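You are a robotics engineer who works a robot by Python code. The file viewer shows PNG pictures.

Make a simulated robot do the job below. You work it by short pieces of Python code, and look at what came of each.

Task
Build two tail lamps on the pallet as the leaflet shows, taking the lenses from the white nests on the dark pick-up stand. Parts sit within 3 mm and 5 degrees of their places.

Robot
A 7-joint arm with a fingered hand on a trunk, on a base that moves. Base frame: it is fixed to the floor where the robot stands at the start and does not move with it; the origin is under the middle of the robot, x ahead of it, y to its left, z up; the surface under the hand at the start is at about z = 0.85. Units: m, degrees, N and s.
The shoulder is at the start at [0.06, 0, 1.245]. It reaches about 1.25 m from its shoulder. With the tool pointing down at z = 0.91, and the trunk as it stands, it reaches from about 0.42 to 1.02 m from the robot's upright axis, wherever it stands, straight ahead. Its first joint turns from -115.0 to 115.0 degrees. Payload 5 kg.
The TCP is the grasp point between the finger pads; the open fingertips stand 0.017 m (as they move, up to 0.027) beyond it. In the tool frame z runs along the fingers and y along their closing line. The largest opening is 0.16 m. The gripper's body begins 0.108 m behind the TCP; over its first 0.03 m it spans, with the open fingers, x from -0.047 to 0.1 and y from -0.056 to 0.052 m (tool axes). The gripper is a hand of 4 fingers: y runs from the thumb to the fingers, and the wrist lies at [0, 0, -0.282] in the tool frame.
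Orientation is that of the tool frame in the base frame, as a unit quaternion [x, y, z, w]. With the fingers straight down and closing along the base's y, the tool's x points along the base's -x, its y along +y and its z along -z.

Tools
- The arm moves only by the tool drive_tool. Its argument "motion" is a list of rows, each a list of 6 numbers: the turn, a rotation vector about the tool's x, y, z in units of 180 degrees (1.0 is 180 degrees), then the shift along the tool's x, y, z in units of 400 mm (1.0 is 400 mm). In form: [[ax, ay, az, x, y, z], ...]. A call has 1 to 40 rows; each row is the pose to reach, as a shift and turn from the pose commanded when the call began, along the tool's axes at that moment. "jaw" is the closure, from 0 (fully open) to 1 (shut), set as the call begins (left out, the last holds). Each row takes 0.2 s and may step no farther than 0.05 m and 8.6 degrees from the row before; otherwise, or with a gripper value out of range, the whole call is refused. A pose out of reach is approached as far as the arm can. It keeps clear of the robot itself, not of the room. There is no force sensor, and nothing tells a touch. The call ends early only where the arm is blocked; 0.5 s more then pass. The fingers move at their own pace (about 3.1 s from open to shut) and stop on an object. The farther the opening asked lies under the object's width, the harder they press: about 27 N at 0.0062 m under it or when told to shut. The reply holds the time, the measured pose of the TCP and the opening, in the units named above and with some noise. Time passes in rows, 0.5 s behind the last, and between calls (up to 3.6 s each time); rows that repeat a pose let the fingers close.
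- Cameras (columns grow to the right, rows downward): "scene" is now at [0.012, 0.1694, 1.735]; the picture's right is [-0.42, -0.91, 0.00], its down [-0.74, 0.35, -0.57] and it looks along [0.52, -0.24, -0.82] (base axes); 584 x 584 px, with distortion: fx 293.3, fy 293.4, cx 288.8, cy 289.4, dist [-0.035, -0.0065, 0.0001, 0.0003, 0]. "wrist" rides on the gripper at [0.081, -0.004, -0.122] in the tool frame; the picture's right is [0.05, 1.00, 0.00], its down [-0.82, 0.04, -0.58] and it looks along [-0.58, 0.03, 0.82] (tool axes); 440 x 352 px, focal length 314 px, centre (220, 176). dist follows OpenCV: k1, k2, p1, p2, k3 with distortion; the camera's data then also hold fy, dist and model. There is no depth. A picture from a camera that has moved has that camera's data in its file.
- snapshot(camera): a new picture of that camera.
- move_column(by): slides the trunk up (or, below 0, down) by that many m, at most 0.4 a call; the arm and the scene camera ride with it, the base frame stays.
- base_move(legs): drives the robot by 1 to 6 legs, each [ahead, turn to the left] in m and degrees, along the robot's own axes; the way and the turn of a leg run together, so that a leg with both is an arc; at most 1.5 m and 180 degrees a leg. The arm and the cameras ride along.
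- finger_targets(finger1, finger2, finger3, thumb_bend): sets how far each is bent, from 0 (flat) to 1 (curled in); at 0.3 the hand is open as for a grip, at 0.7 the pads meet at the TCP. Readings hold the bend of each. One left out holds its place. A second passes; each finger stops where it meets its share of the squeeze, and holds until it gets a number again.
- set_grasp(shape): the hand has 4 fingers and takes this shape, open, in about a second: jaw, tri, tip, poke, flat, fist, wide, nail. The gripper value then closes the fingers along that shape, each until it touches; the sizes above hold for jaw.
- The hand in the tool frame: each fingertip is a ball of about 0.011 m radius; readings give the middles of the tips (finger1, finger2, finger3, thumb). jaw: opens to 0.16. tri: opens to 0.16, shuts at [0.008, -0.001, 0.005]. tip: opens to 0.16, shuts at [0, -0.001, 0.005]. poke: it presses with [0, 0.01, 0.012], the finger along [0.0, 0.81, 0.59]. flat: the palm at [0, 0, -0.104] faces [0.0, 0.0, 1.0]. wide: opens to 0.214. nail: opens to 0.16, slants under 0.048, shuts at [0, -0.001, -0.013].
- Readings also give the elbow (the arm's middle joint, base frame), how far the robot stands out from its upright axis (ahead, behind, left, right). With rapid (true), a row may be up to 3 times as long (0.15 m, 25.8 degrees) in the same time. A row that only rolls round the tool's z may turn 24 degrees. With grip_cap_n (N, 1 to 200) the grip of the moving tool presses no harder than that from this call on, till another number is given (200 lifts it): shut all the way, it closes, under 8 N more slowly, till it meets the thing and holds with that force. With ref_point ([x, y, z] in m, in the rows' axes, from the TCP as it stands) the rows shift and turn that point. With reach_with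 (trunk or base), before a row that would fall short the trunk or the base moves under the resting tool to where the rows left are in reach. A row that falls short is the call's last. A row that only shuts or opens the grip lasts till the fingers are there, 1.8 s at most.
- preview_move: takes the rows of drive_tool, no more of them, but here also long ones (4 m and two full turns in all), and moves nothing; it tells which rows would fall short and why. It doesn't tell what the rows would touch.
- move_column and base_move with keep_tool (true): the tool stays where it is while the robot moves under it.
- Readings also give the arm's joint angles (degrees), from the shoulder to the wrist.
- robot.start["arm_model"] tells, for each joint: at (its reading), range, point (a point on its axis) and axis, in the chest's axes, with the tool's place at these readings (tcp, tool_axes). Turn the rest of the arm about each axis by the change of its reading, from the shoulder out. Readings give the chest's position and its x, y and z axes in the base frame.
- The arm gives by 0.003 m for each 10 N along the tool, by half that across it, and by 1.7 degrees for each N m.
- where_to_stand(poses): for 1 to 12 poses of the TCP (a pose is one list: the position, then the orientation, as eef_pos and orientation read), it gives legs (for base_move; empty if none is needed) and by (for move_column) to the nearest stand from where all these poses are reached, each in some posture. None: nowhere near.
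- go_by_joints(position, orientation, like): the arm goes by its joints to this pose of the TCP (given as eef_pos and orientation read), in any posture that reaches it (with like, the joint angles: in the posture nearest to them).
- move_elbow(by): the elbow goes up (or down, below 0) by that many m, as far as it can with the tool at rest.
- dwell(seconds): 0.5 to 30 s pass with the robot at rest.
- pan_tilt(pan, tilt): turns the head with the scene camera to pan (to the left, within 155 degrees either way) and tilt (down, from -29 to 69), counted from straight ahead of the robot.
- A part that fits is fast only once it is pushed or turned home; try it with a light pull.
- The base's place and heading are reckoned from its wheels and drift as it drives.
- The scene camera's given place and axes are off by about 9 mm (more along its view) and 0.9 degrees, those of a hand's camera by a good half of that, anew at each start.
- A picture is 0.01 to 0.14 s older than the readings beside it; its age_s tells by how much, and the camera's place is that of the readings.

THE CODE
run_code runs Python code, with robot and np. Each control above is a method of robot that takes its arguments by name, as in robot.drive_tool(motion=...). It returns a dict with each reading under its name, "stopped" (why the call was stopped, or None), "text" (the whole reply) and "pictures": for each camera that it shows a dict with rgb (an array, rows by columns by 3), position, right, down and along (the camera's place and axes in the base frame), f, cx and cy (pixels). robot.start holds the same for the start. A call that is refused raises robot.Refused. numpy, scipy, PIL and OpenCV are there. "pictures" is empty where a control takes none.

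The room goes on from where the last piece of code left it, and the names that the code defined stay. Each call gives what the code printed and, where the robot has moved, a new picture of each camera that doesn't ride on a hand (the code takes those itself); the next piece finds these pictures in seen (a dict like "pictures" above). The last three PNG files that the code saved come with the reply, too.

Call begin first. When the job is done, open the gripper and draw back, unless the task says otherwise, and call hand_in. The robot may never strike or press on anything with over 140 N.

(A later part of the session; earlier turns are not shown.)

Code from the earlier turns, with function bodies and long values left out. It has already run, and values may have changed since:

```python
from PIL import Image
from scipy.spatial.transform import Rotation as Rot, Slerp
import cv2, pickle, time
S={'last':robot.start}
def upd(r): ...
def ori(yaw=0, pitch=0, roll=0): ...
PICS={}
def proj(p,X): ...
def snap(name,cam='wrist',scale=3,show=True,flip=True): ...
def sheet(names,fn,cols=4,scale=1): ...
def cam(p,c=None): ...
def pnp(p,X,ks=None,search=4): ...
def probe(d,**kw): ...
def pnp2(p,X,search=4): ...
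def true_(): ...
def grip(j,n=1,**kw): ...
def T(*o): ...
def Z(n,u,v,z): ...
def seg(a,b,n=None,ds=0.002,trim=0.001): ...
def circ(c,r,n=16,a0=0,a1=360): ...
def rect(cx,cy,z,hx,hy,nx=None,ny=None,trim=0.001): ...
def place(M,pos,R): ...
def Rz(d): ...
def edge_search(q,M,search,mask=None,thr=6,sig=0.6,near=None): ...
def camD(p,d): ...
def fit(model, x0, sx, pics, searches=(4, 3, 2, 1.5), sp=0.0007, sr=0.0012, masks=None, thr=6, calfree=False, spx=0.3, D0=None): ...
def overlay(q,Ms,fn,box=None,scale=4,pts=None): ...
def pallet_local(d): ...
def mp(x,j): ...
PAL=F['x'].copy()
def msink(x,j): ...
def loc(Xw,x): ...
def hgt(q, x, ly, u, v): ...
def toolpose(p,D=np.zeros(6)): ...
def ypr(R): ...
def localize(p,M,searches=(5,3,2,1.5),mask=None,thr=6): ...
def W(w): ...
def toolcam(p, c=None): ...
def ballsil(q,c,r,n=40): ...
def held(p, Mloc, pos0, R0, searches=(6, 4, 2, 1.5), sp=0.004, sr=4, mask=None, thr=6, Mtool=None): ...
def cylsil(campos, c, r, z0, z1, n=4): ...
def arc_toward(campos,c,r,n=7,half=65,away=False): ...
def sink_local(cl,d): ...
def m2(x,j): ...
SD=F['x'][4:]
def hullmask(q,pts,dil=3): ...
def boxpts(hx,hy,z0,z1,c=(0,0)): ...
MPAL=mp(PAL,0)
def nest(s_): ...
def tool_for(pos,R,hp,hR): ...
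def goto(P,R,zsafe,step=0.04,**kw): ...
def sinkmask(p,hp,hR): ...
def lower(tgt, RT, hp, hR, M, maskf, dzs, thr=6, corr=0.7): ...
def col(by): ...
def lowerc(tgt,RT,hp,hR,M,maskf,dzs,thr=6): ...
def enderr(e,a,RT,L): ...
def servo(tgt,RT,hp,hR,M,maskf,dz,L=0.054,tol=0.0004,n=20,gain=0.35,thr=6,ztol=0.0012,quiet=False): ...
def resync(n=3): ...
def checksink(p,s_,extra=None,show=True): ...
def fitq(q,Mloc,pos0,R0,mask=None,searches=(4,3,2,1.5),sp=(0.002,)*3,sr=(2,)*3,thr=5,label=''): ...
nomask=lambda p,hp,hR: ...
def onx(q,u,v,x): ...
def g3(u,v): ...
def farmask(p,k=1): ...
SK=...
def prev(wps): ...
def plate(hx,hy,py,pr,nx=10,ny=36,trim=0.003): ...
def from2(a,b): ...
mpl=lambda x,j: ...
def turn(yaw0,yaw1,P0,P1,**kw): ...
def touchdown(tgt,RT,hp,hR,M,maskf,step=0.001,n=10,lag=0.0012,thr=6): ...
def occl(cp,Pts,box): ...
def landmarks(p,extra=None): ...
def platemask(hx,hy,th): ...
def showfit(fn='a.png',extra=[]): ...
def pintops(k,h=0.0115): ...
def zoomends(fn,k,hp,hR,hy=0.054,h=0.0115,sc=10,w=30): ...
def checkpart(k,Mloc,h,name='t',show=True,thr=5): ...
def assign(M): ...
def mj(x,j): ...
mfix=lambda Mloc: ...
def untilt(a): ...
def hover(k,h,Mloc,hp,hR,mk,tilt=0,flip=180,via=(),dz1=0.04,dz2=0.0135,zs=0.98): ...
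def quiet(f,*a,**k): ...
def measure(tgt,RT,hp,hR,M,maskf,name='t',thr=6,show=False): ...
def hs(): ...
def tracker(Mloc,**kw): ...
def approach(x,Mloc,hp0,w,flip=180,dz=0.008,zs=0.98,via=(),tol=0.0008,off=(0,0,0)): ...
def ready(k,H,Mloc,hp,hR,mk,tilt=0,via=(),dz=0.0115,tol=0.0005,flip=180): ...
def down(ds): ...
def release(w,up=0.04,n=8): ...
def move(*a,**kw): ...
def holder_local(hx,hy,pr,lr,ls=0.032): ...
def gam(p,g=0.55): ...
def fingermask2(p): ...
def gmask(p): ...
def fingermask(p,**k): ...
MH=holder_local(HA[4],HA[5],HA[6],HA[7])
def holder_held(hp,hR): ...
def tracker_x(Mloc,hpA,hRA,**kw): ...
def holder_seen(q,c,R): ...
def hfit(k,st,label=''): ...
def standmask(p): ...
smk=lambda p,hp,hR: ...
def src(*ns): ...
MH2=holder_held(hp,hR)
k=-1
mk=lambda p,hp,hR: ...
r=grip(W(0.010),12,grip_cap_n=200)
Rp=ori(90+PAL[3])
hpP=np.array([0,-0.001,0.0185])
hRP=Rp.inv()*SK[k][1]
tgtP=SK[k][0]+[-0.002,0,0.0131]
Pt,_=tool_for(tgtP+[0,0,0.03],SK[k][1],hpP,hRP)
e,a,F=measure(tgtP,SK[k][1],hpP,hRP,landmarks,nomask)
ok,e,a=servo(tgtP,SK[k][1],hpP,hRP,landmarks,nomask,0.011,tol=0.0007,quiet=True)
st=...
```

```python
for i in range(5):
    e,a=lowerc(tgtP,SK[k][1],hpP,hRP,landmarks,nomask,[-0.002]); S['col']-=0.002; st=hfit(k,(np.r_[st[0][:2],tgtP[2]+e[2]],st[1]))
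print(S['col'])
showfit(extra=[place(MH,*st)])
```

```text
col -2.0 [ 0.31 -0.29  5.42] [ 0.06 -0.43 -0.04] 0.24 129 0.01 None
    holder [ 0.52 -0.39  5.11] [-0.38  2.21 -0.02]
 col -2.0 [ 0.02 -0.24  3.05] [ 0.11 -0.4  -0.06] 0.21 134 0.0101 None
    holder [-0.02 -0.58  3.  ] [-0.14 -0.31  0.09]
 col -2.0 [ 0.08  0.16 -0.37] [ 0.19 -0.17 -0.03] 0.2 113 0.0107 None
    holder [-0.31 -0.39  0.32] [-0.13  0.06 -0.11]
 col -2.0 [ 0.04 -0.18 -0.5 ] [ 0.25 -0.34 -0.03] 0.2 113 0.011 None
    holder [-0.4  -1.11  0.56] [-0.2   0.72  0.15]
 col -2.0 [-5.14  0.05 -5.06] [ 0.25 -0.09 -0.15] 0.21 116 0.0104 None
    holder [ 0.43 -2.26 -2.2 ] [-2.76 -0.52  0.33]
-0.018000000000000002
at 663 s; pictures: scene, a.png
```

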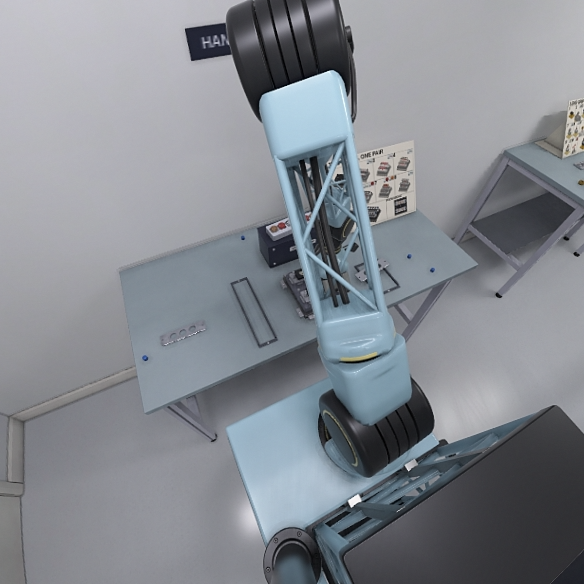

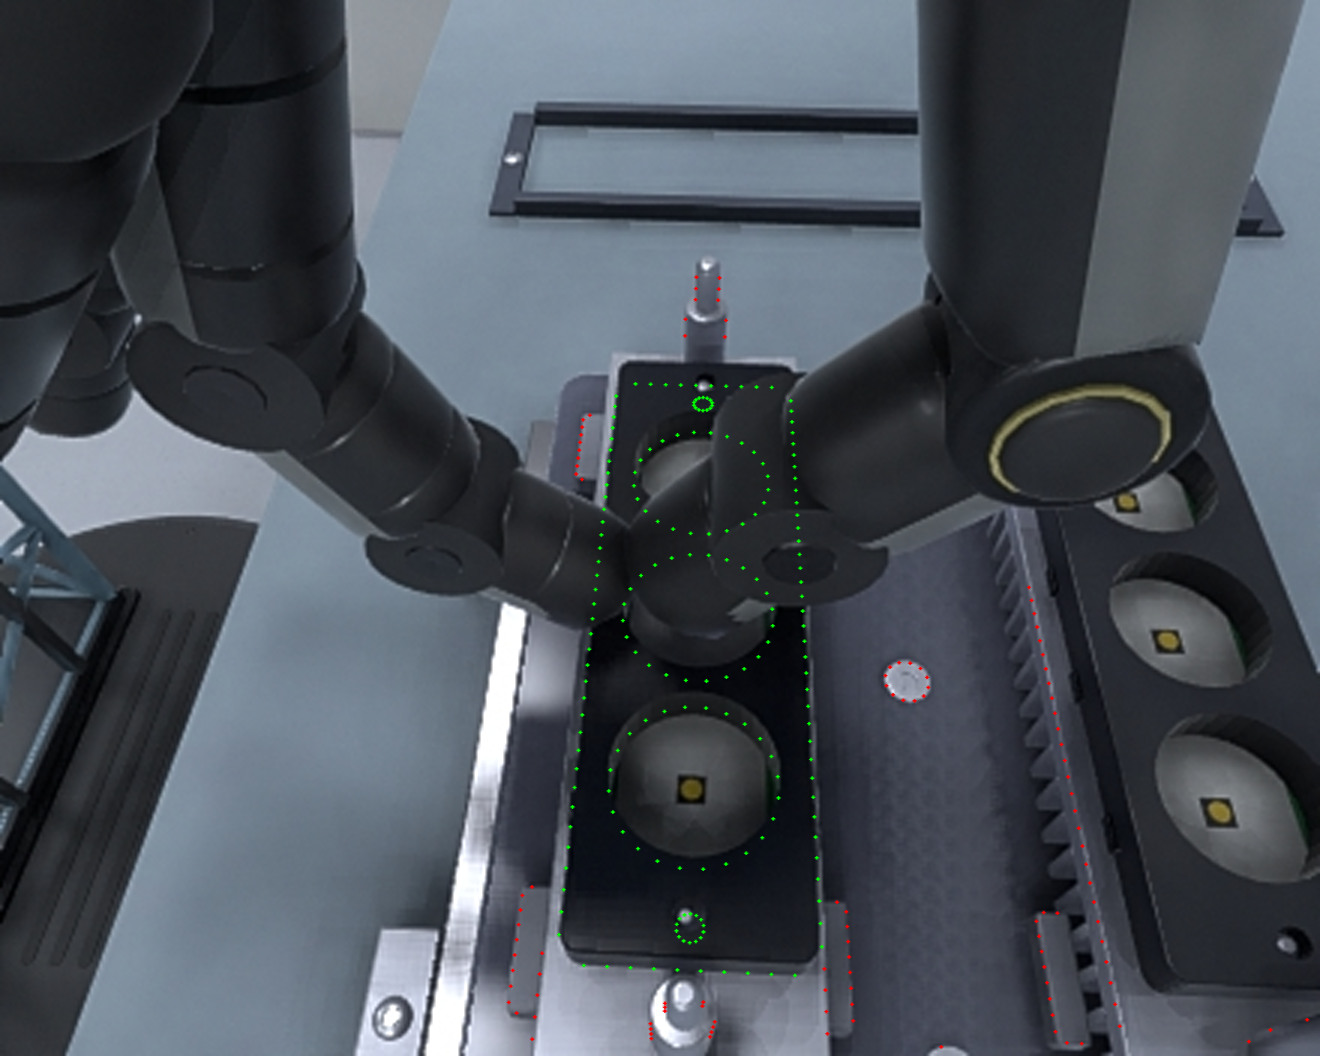

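```python
col(0.008); col(0.010); S['col']=0
move(S['cmd'][0]+[0,0,0.03],step=0.008,hold=1)
S['stack'][-1]=0.0131
r=grip(W(0.08),6)
e,a,F=measure(tgtP,SK[k][1],hpP,hRP,landmarks,nomask); print(np.round(e*1e3,2),np.round(np.degrees(a),2),F['rms'],F['n'])
st=hfit(-1,(SK[-1][0]+[0,0,0.0131],SK[-1][1])); st1=hfit(1,(SK[1][0]+[0,0,0.0131],SK[1][1]))
showfit(extra=[place(MH,*st),place(MH,*st1)])
```

```text
t=669.6 pos=[0.4954, -0.1884, 0.9822] yaw/pitch/roll=[89.8, 0.2, -0.1] w=0.0099 stopped=None j=[-7.1, 30.8, -35.5, 131.4, -140.6, -28.3, -59.9] err mm [-1.1  1.3  0.2]
[-0.66  0.85 40.5 ] [ 0.11 -0.17 -0.09] 0.20272828778182841 216
    holder [ 0.44 -0.37  1.03] [-0.5  -0.06  0.09]
    holder [-0.37  0.01 -0.51] [ 0.65 -0.67  0.51]
at 672 s; pictures: scene, a.png
```

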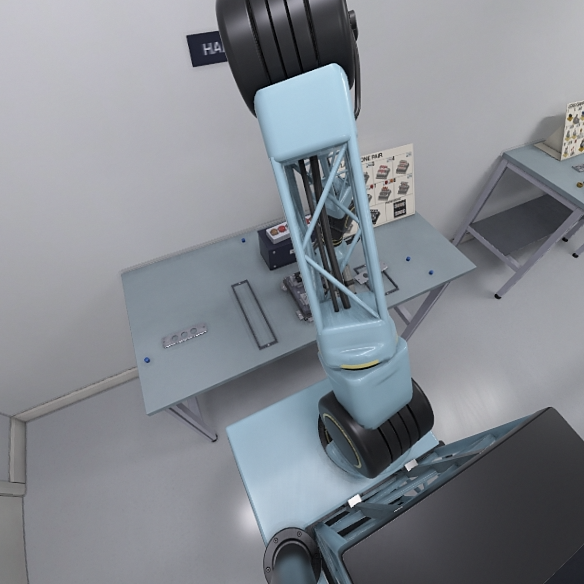

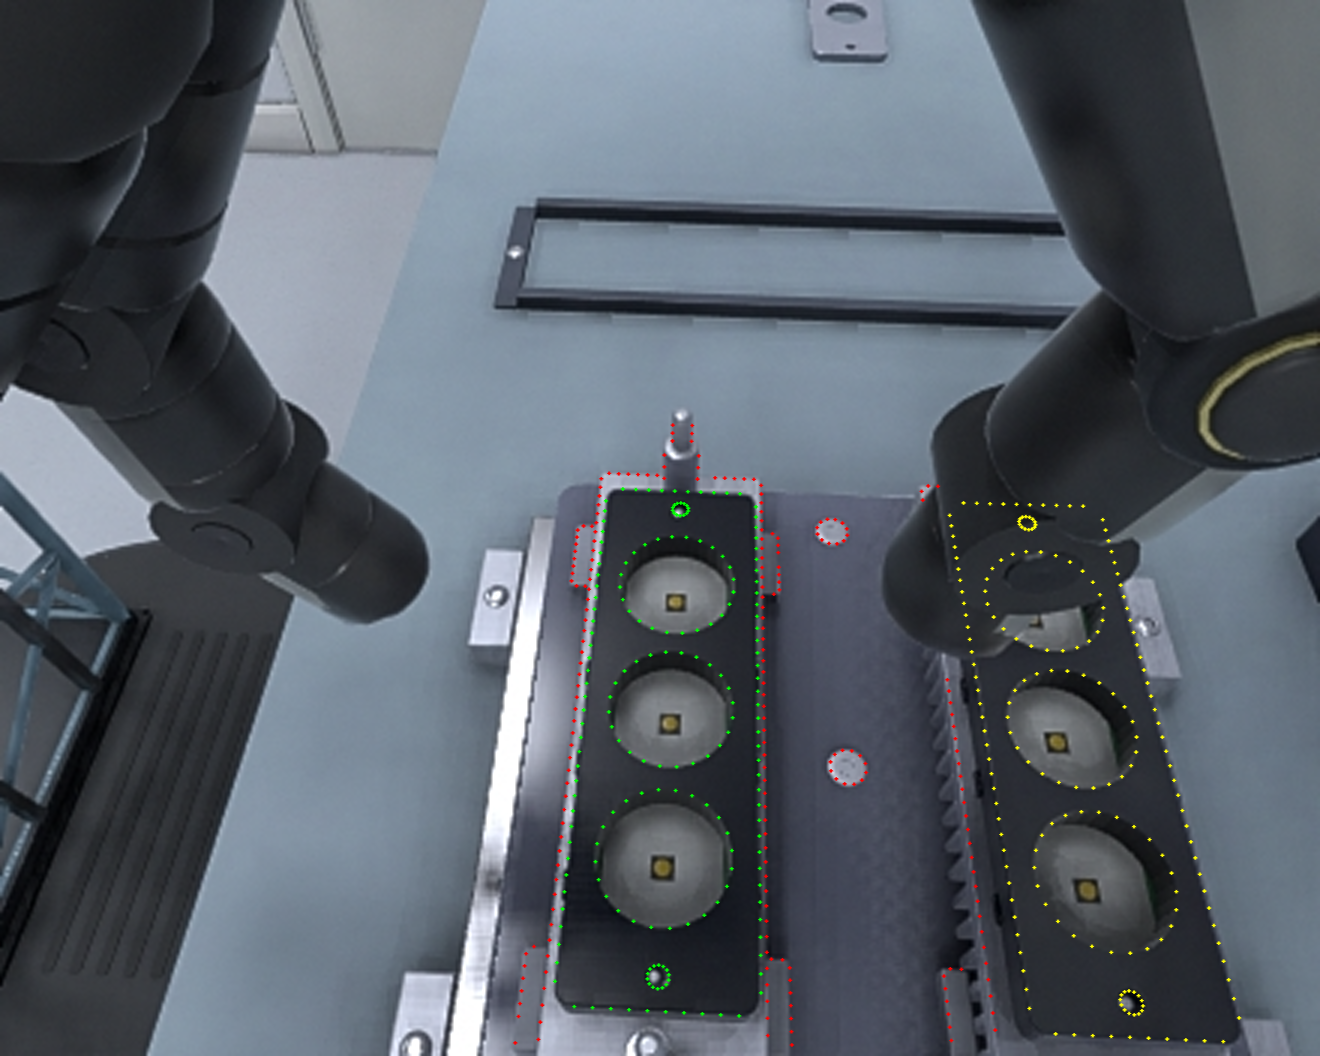

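```python
r=grip(0,10)
V=[('v0',[0.54,-0.19,1.0],ori(90)),('v1',[0.58,-0.21,1.01],ori(60)),('v2',[0.58,-0.19,1.02],ori(25)),('v3',[0.60,-0.19,1.03],ori(0))]
print(prev([(P,R) for _,P,R in V]))
move(np.r_[S['cmd'][0][:2],1.0],step=0.02)
for n,P,R in V:
    move(P,R,step=0.03,hold=2); snap(n,show=False)
sheet([n for n,_,_ in V],'a.png',cols=2,scale=1.8)
```

```text
every row is in reach
fingertips at the last pose, as now bent (base frame): [[0.569, -0.065, 1.046], [0.599, -0.099, 1.025], [0.629, -0.065, 1.046], [0.599, -0.283, 1.027]]
t=676.6 pos=[0.4943, -0.1888, 1.0007] yaw/pitch/roll=[89.8, 0.2, -0.1] w=0.1598 stopped=None j=[-9.3, 29.0, -38.0, 131.4, -143.0, -30.2, -57.9] err mm [-2.2  0.9  0.7]
t=677.6 pos=[0.5366, -0.1891, 1.0028] yaw/pitch/roll=[89.8, 0.2, 0.0] w=0.1598 stopped=None j=[-10.4, 32.1, -38.2, 125.8, -143.2, -33.6, -55.0] err mm [-3.4  0.9  2.8]
t=679.0 pos=[0.5778, -0.209, 1.0117] yaw/pitch/roll=[60.0, 0.2, 0.3] w=0.1598 stopped=None j=[-14.9, 37.6, -46.0, 119.3, -137.6, -41.0, -29.1] err mm [-2.2  1.   1.7]
t=680.6 pos=[0.5778, -0.1911, 1.0235] yaw/pitch/roll=[24.7, 0.4, 0.2] w=0.1598 stopped=None j=[-22.9, 40.1, -54.5, 120.3, -131.5, -44.9, 2.6] err mm [-2.2 -1.1  3.5]
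t=681.9 pos=[0.5985, -0.1893, 1.0316] yaw/pitch/roll=[-0.0, 0.2, 0.1] w=0.1598 stopped=None j=[-26.5, 44.4, -60.2, 117.2, -127.7, -50.5, 26.1] err mm [-1.5  0.7  1.6]
at 682 s; pictures: scene, a.png
```

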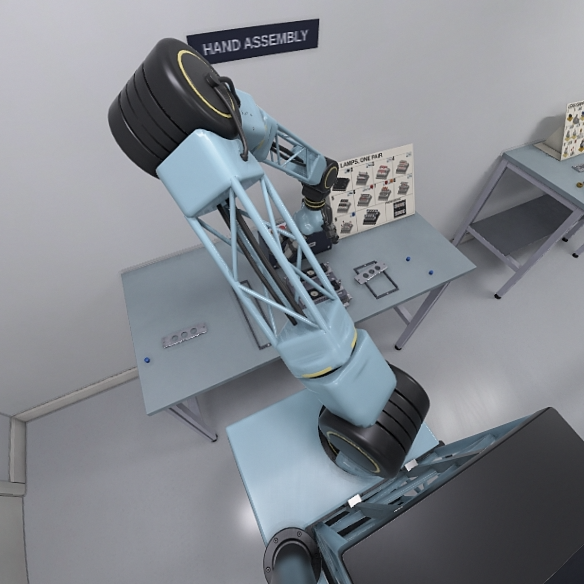

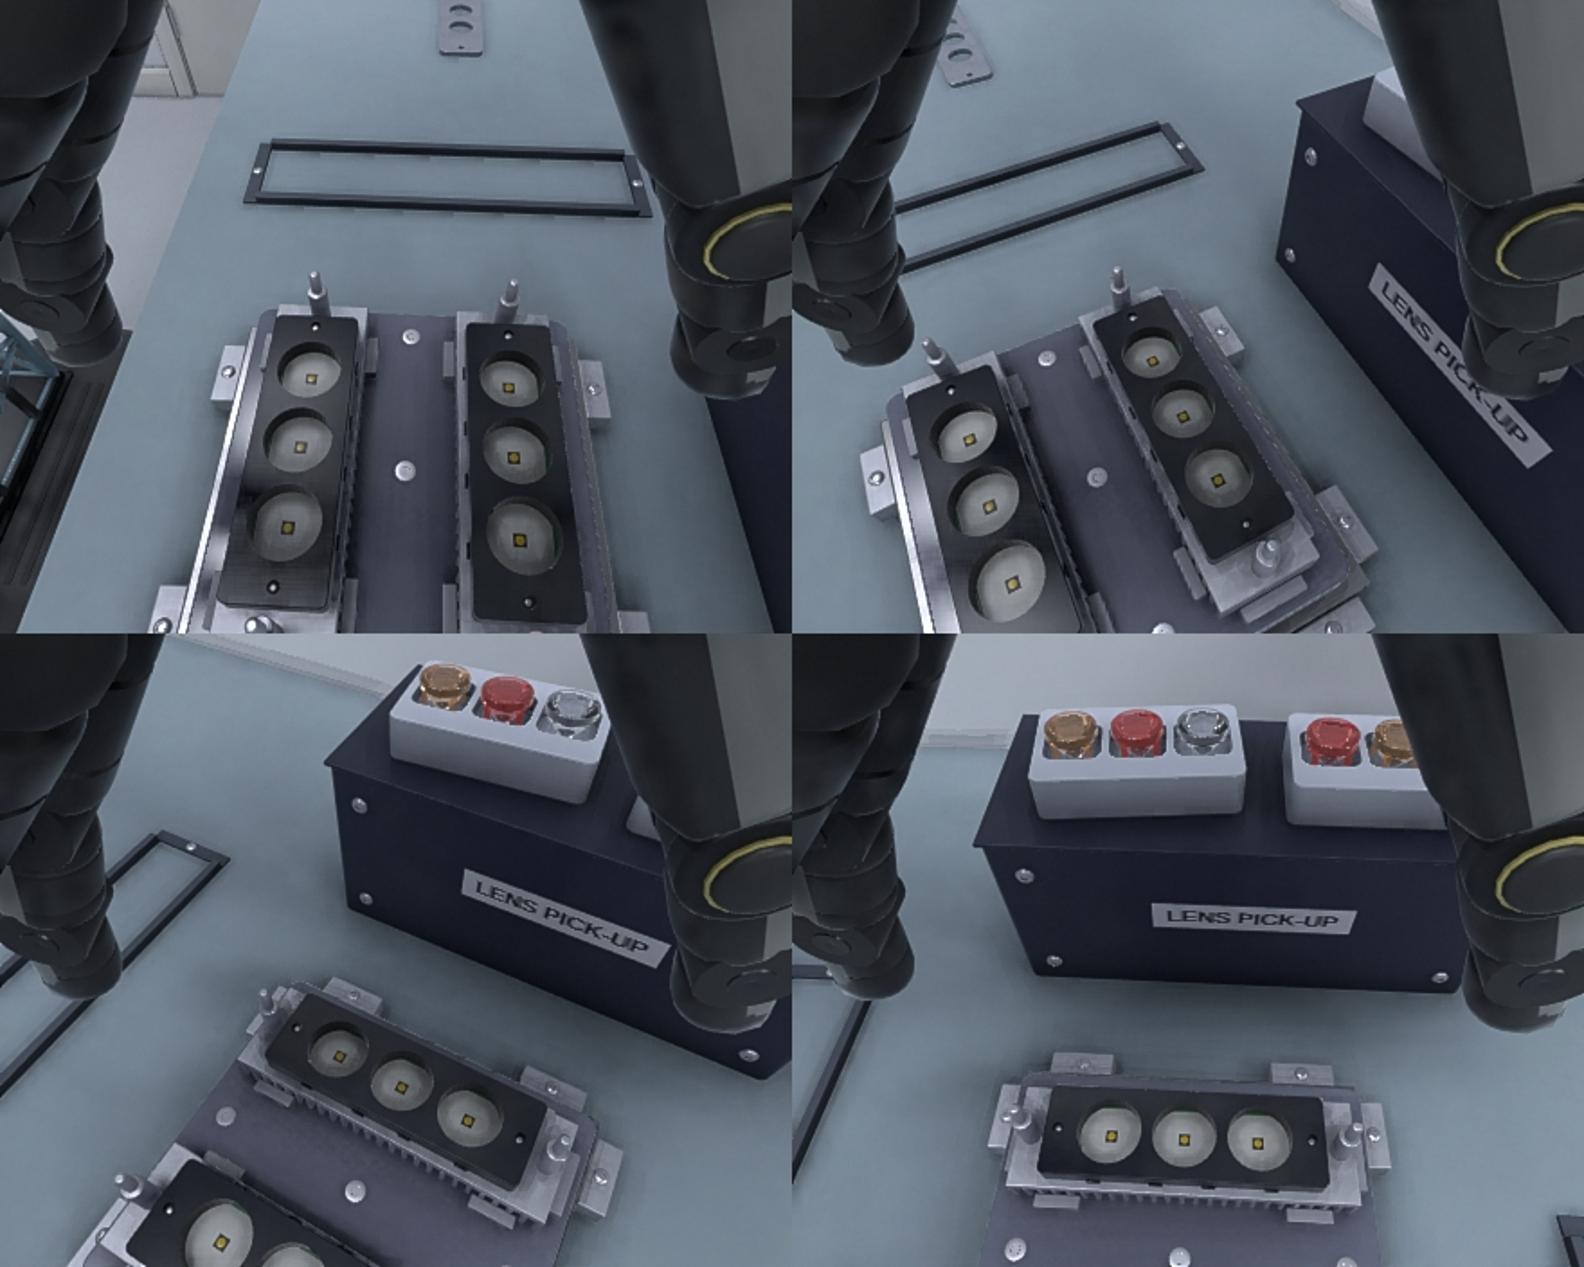

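```python
def lamp_sets(p,holder=True):
    cp=cam(p)['position']; solid=[]
    for k,(c,R) in SK.items():
        solid.append((k,'sink',(c-[0,0,.008],R,(.0228,.0758,.0088))))
        for s_ in(-1,1): solid.append((k,'post',(c+R.apply([0,s_*.068,.017]),R,(.0055,.0055,.017))))
        solid.append((k,'stack',(c+[0,0,S['stack'][k]/2],R,(S['stackw'][k]+.001,.060,S['stack'][k]/2+.0008))))
    def vis(Mw,skip):
        m=np.zeros(len(Mw),bool)
        for k,n_,b in solid:
            if (k,n_) not in skip: m|=occl(cp,Mw[:,:3],b)
        return ~m
    out={'pal':MPAL[vis(MPAL,[])]}
    for k,(c,R) in SK.items():
        cl=R.inv().apply(cp-c); M=rect(0,0,0,0.022,0.075,16,50,0.002); o=[M[vis(place(M,c,R),[(k,'sink')])]]
        py,pr,ph=SD[:3]
        for s_ in(-1,1):
            M=np.vstack([arc_toward(cl,(0,s_*py,0),pr),cylsil(cl,(0,s_*py),pr,0.003,ph-0.003),cylsil(cl,(0,s_*py),0.0024,0.023,0.029,3)])
            o.append(M[vis(place(M,c,R),[(k,'sink'),(k,'post')])])
        out[k,'s']=np.vstack(o)
        out[k,'h']=MH[vis(place(MH,c+[0,0,.0131],R),[(k,'sink'),(k,'stack')])]
    return out
pics=[PICS[n] for n in('v0','v1','v2','v3')]; LS=[lamp_sets(p) for p in pics]
def mlamp(x,j):
    o=[LS[j]['pal']]
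    for i,k in enumerate((1,-1)):
        d=x[9*i:9*i+9]; c=SK[k][0]+[d[0],d[1],0]; R=SK[k][1]*Rz(d[2])
        o+=[place(LS[j][k,'s'],c,R),place(LS[j][k,'h'],c+[d[3],d[4],0.0131+d[5]],Rot.from_rotvec(np.radians(d[6:9]))*R)]
    return np.vstack(o)
F=fit(mlamp,np.zeros(18),[.001,.001,1,.001,.001,.003,2,2,1]*2,pics,sp=0.002,sr=0.002,masks=[gmask(p) for p in pics],thr=5)
sc=np.array([1e3,1e3,1,1e3,1e3,1e3,1,1,1]); print(np.round(F['x'].reshape(2,9)*sc,2),np.round(F['sd'].reshape(2,9)*sc,2),F['rms'],F['n']); print(np.round(F['D']*1e3,1))
FL=F
V=[('n0',[0.70,-0.16,1.06],ori(0)),('n1',[0.755,-0.16,1.05],ori(0)),('n2',[0.755,-0.29,1.05],ori(0)),('n3',[0.70,-0.29,1.06],ori(0))]
print(prev([(P,R) for _,P,R in V]))
move(np.r_[S['cmd'][0][:2],1.06],step=0.02)
for n,P,R in V:
    move(P,R,step=0.03,hold=2); snap(n,show=n in('n1','n2'))
```

```text
[[-0.38  0.21  0.14 -0.07 -0.11  0.01  0.1   0.74  0.33]
 [ 0.79 -0.02  0.45  0.27 -0.05  0.6  -0.28 -0.4  -0.26]] [[0.03 0.04 0.03 0.04 0.04 0.11 0.09 0.18 0.04]
 [0.04 0.06 0.04 0.05 0.09 0.2  0.12 0.28 0.05]] 0.157038061521484 2049
[[ 0.7 -0.8  0.4 -0.4 -0.1 -0.6]
 [ 0.5 -0.2 -0.5 -0.9  1.2 -0.5]
 [ 0.  -0.8 -0.3 -0.3  0.9  2.3]
 [ 0.2 -0.7 -0.5 -0.9  1.5 -1.5]]
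every row is in reach
fingertips at the last pose, as now bent (base frame): [[0.669, -0.165, 1.076], [0.699, -0.199, 1.055], [0.729, -0.165, 1.076], [0.698, -0.383, 1.057]]
t=682.7 pos=[0.5969, -0.1887, 1.0615] yaw/pitch/roll=[0.1, 0.5, -0.0] w=0.1598 stopped=None j=[-28.6, 42.4, -63.0, 117.0, -130.4, -52.5, 27.8] err mm [-3.1  1.3  1.5]
t=684.1 pos=[0.6987, -0.1616, 1.0603] yaw/pitch/roll=[-0.0, 0.2, 0.1] w=0.1598 stopped=None j=[-27.1, 49.0, -60.0, 103.2, -129.9, -58.7, 36.9] err mm [-1.3 -1.6  0.3]
t=685.3 pos=[0.7554, -0.1589, 1.0516] yaw/pitch/roll=[0.0, -0.1, 0.0] w=0.1598 stopped=None j=[-24.2, 53.8, -58.3, 93.9, -129.2, -62.4, 40.9] err mm [0.4 1.1 1.6]
t=686.8 pos=[0.7552, -0.2873, 1.0493] yaw/pitch/roll=[0.1, -0.1, 0.1] w=0.1598 stopped=None j=[-11.7, 56.9, -57.6, 86.8, -128.9, -65.5, 33.6] err mm [ 0.2  2.7 -0.7]
t=687.7 pos=[0.6996, -0.2906, 1.0593] yaw/pitch/roll=[0.0, -0.0, 0.0] w=0.1598 stopped=None j=[-13.5, 52.2, -58.5, 95.8, -130.1, -61.8, 29.3] err mm [-0.4 -0.6 -0.7]
at 688 s; pictures: scene, n1.png, n2.png
```

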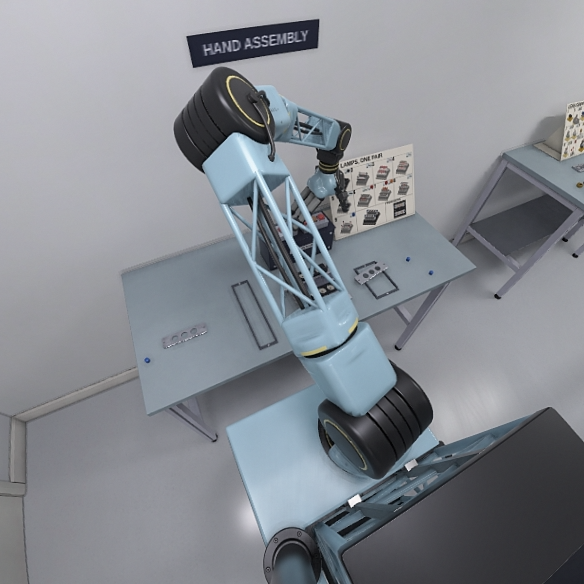

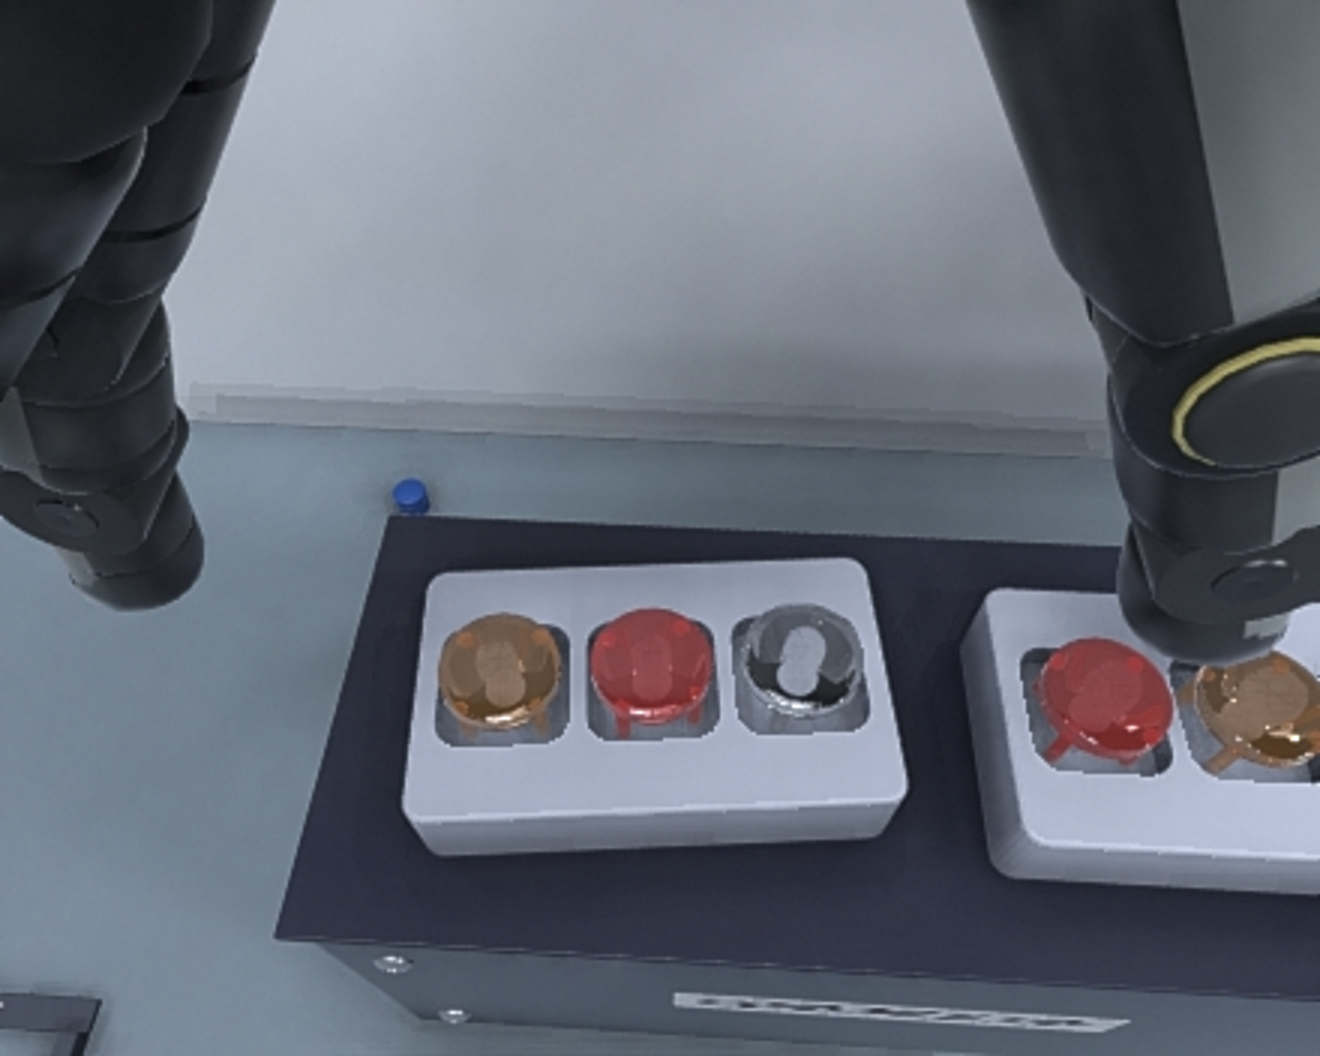

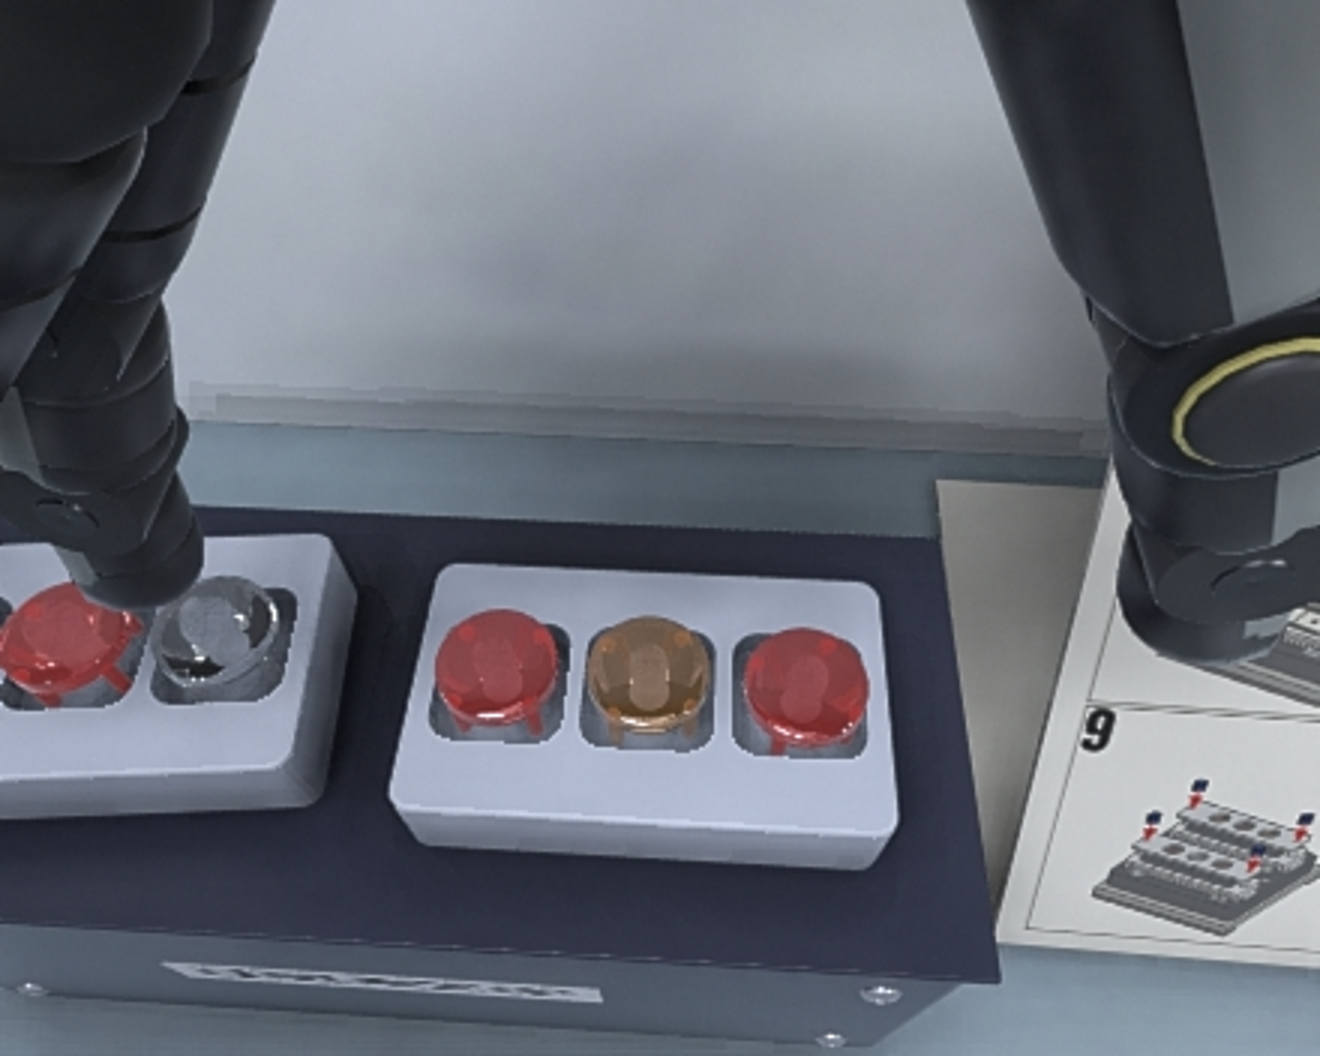

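```python
SK0=dict(SK)
for i,k in enumerate((1,-1)):
    d=FL['x'][9*i:9*i+9]; SK[k]=(SK[k][0]+[d[0],d[1],0],SK[k][1]*Rz(d[2]))
print(SK)
def crop(n,box,sc=8):
    im=PICS[n]['rgb'][::-1,::-1]; x0,y0,x1,y1=box
    return cv2.resize(np.ascontiguousarray(im[y0:y1,x0:x1]),None,fx=sc,fy=sc,interpolation=cv2.INTER_CUBIC)
def around(n,X,w=80,h=40,sc=8):
    u,v=(np.array([440,352])-proj(cam(PICS[n]),X)[0]).astype(int); u=min(max(u,w),440-w); v=min(max(v,h),352-h); return crop(n,(u-w,v-h,u+w,v+h),sc)
Image.fromarray(np.vstack([around('n1',[0.76,-0.158,0.998],90,35),around('n0',[0.76,-0.158,0.998],90,35),around('v3',[0.76,-0.158,0.998],90,35)])).save('a.png')
Image.fromarray(np.vstack([around('n2',[0.756,-0.289,0.998],90,35),around('n3',[0.756,-0.289,0.998],90,35)])).save('b.png')
print([k for k in PICS])
```

```text
{1: (array([ 0.5851358 , -0.18990402,  0.91139698]), Rotation.from_matrix(array([[ 0.999989  ,  0.00469107,  0.        ],
                            [-0.00469107,  0.999989  , -0.        ],
                            [-0.        ,  0.        ,  1.        ]]))), -1: (array([ 0.4984792 , -0.18970469,  0.91144087]), Rotation.from_matrix(array([[ 9.99999930e-01,  3.73493325e-04,  0.00000000e+00],
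                            [-3.73493325e-04,  9.99999930e-01, -0.00000000e+00],
                            [-0.00000000e+00,  0.00000000e+00,  1.00000000e+00]])))}
['leaf0', 'leaf1', 'leaf2', 'leaf3', 'leaf4', 'sv1', 'sv2', 'sv3', 'sv4', 'sv5', 'sv6', 'sv7', 'sv8', 'n0', 'n1', 'n2', 'n3', 'n4', 'n5', 'n6', 'n7', 'c0', 'c1', 'c2', 'c3', 'c4', 'c5', 'c6', 'c7', 'c8', 'c9', 'c10', 'c11', 'c12', 'c13', 't', 'g0', 'g0.5', 'g0.65', 'g0.72', 'g0.78', 'g0.85', 'g0.92', 'g1.0', 'pl0', 'pl1', 'pl2', 'pl3', 'pl4', 'sa0', 'sa1', 'sa2', 'h0', 'h1', 'chk1', 'sb0', 'sb1', 'h2', 'sc', 'k0', 'k1', 'k2', 'h3', 'h4', 'h5', 't2', 'm0', 'm1', 'm2', 'pb0', 'pb1', 'pb2', 'ha0', 'ha1', 'ha2', 'v0', 'hb0', 'hb1', 'h6', 'v1', 'v2', 'v3']
at 688 s; pictures: a.png, b.png
```

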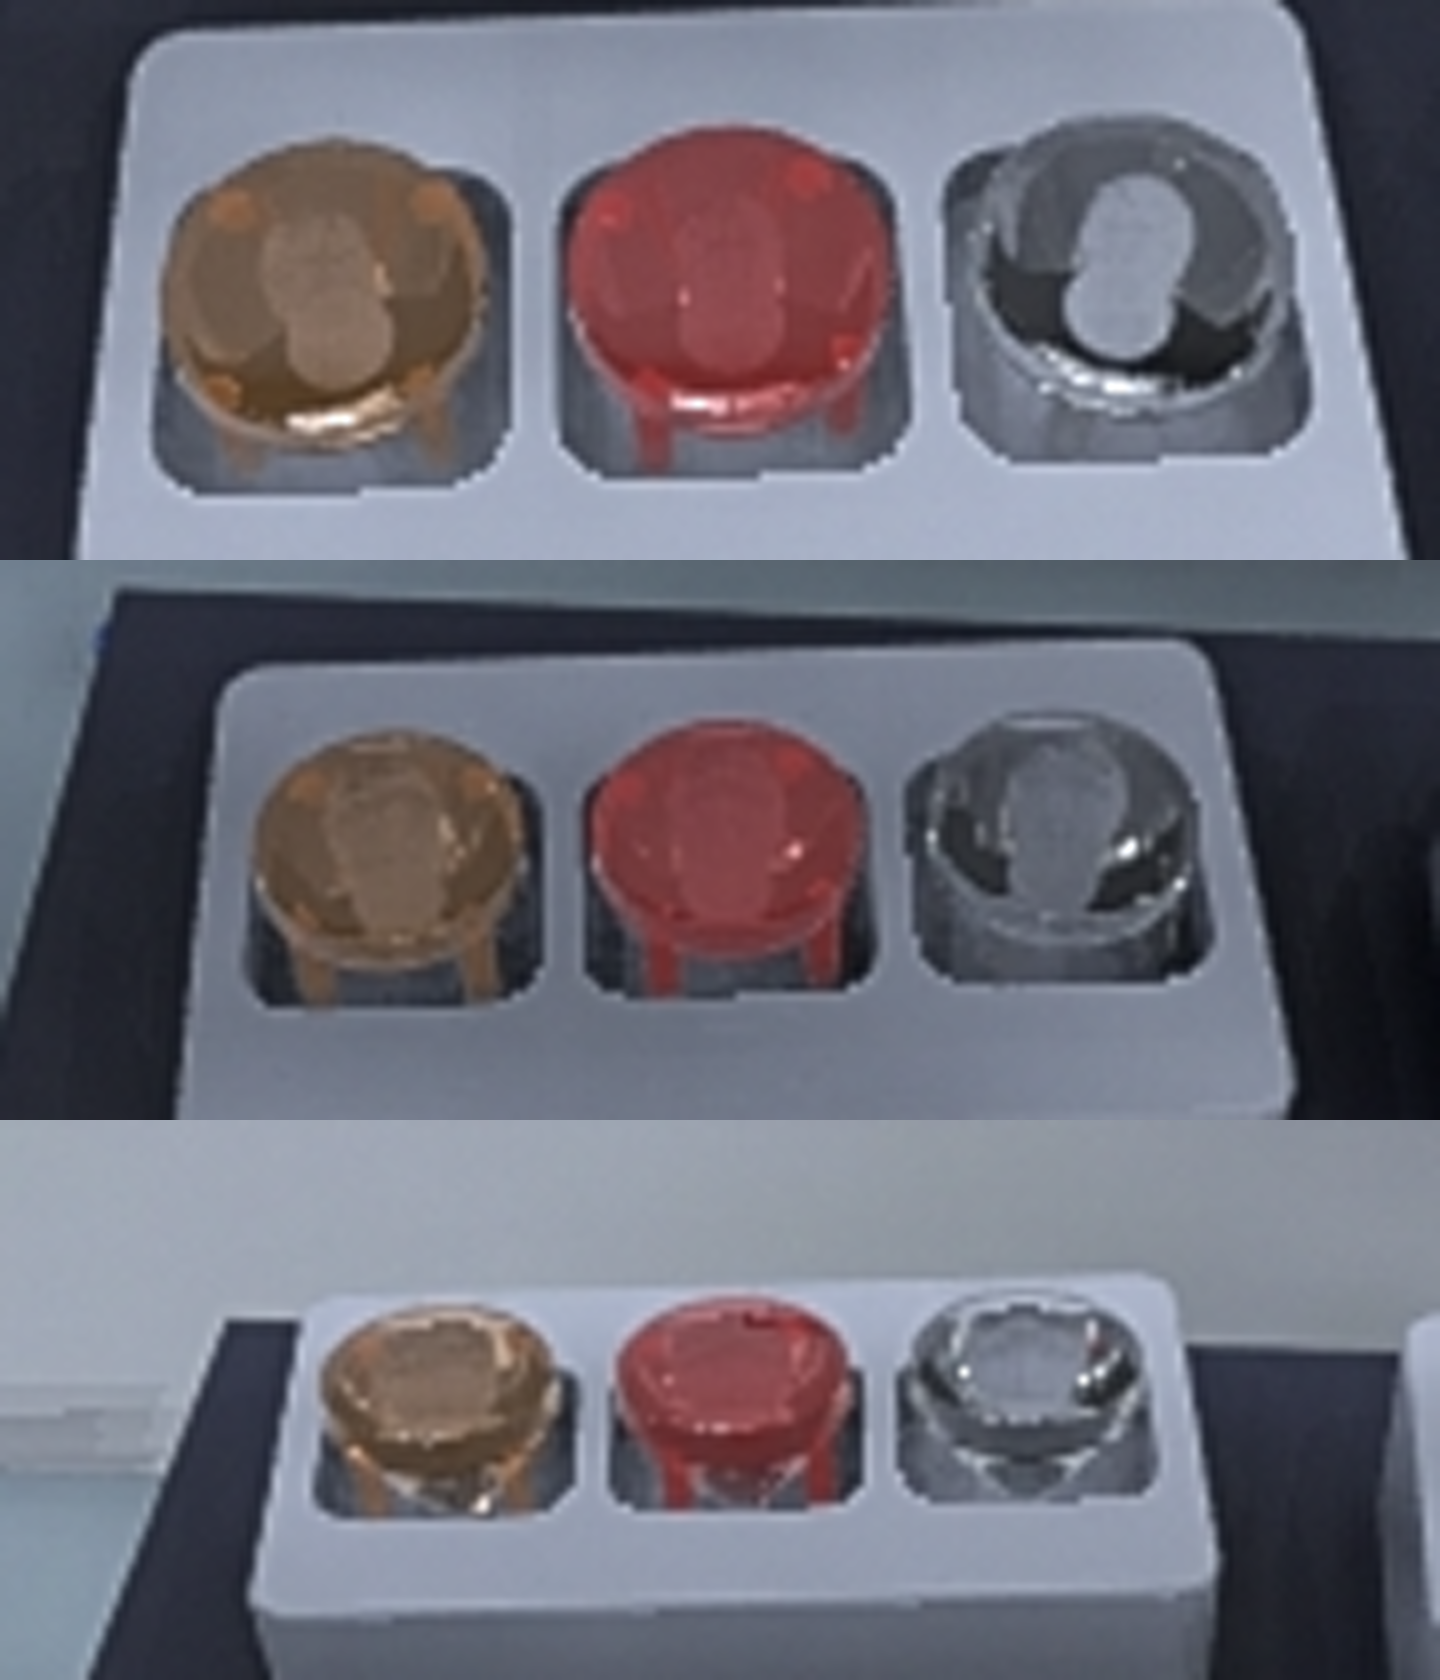

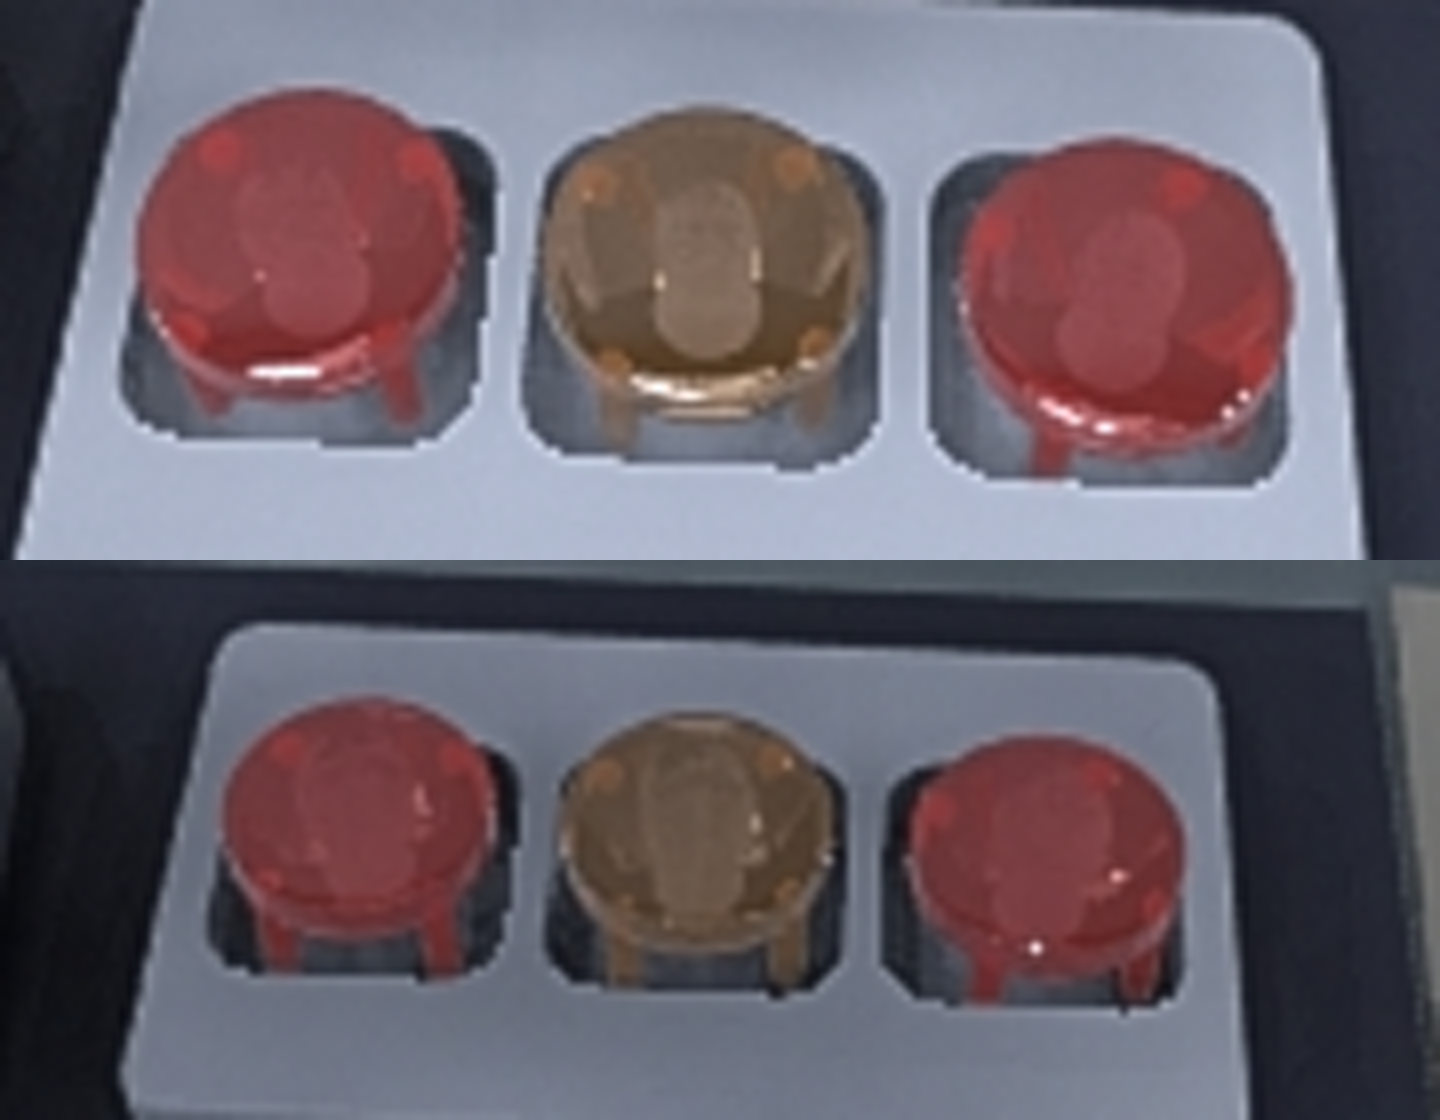

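```python
for n,pts in (('n1',[(430,574),(862,556),(912,797),(399,824)]),('n2',[(440,561),(880,583),(899,836),(386,806)])):
    C=np.array([Z(n,u,v,0.996) for u,v in pts]); print(C,C.mean(0))
def nest_local(hx,hy,px,ps=0.032):
    return np.vstack([rect(0,0,0,hx,hy,12,22,0.006)]+[seg([-px,i*ps-0.007,0],[-px,i*ps+0.007,0],5,trim=0) for i in(-1,0,1)])
print(T(('n1',503,668),('n0',0,0)) if False else '')
for n in('n0','n3'): 
    im=Image.fromarray(PICS[n]['rgb']).rotate(180); im.resize((1320,1056),Image.BICUBIC).save(n+'.png')
```

```text
[[ 0.783  -0.1055  0.996 ]
 [ 0.7929 -0.2068  0.996 ]
 [ 0.7349 -0.2125  0.996 ]
 [ 0.7246 -0.1103  0.996 ]] [ 0.75885  -0.158775  0.996   ]
[[ 0.7857 -0.2361  0.996 ]
 [ 0.7845 -0.3396  0.996 ]
 [ 0.7259 -0.3384  0.996 ]
 [ 0.7269 -0.236   0.996 ]] [ 0.75575  -0.287525  0.996   ]
at 688 s; pictures: n0.png, n3.png
```

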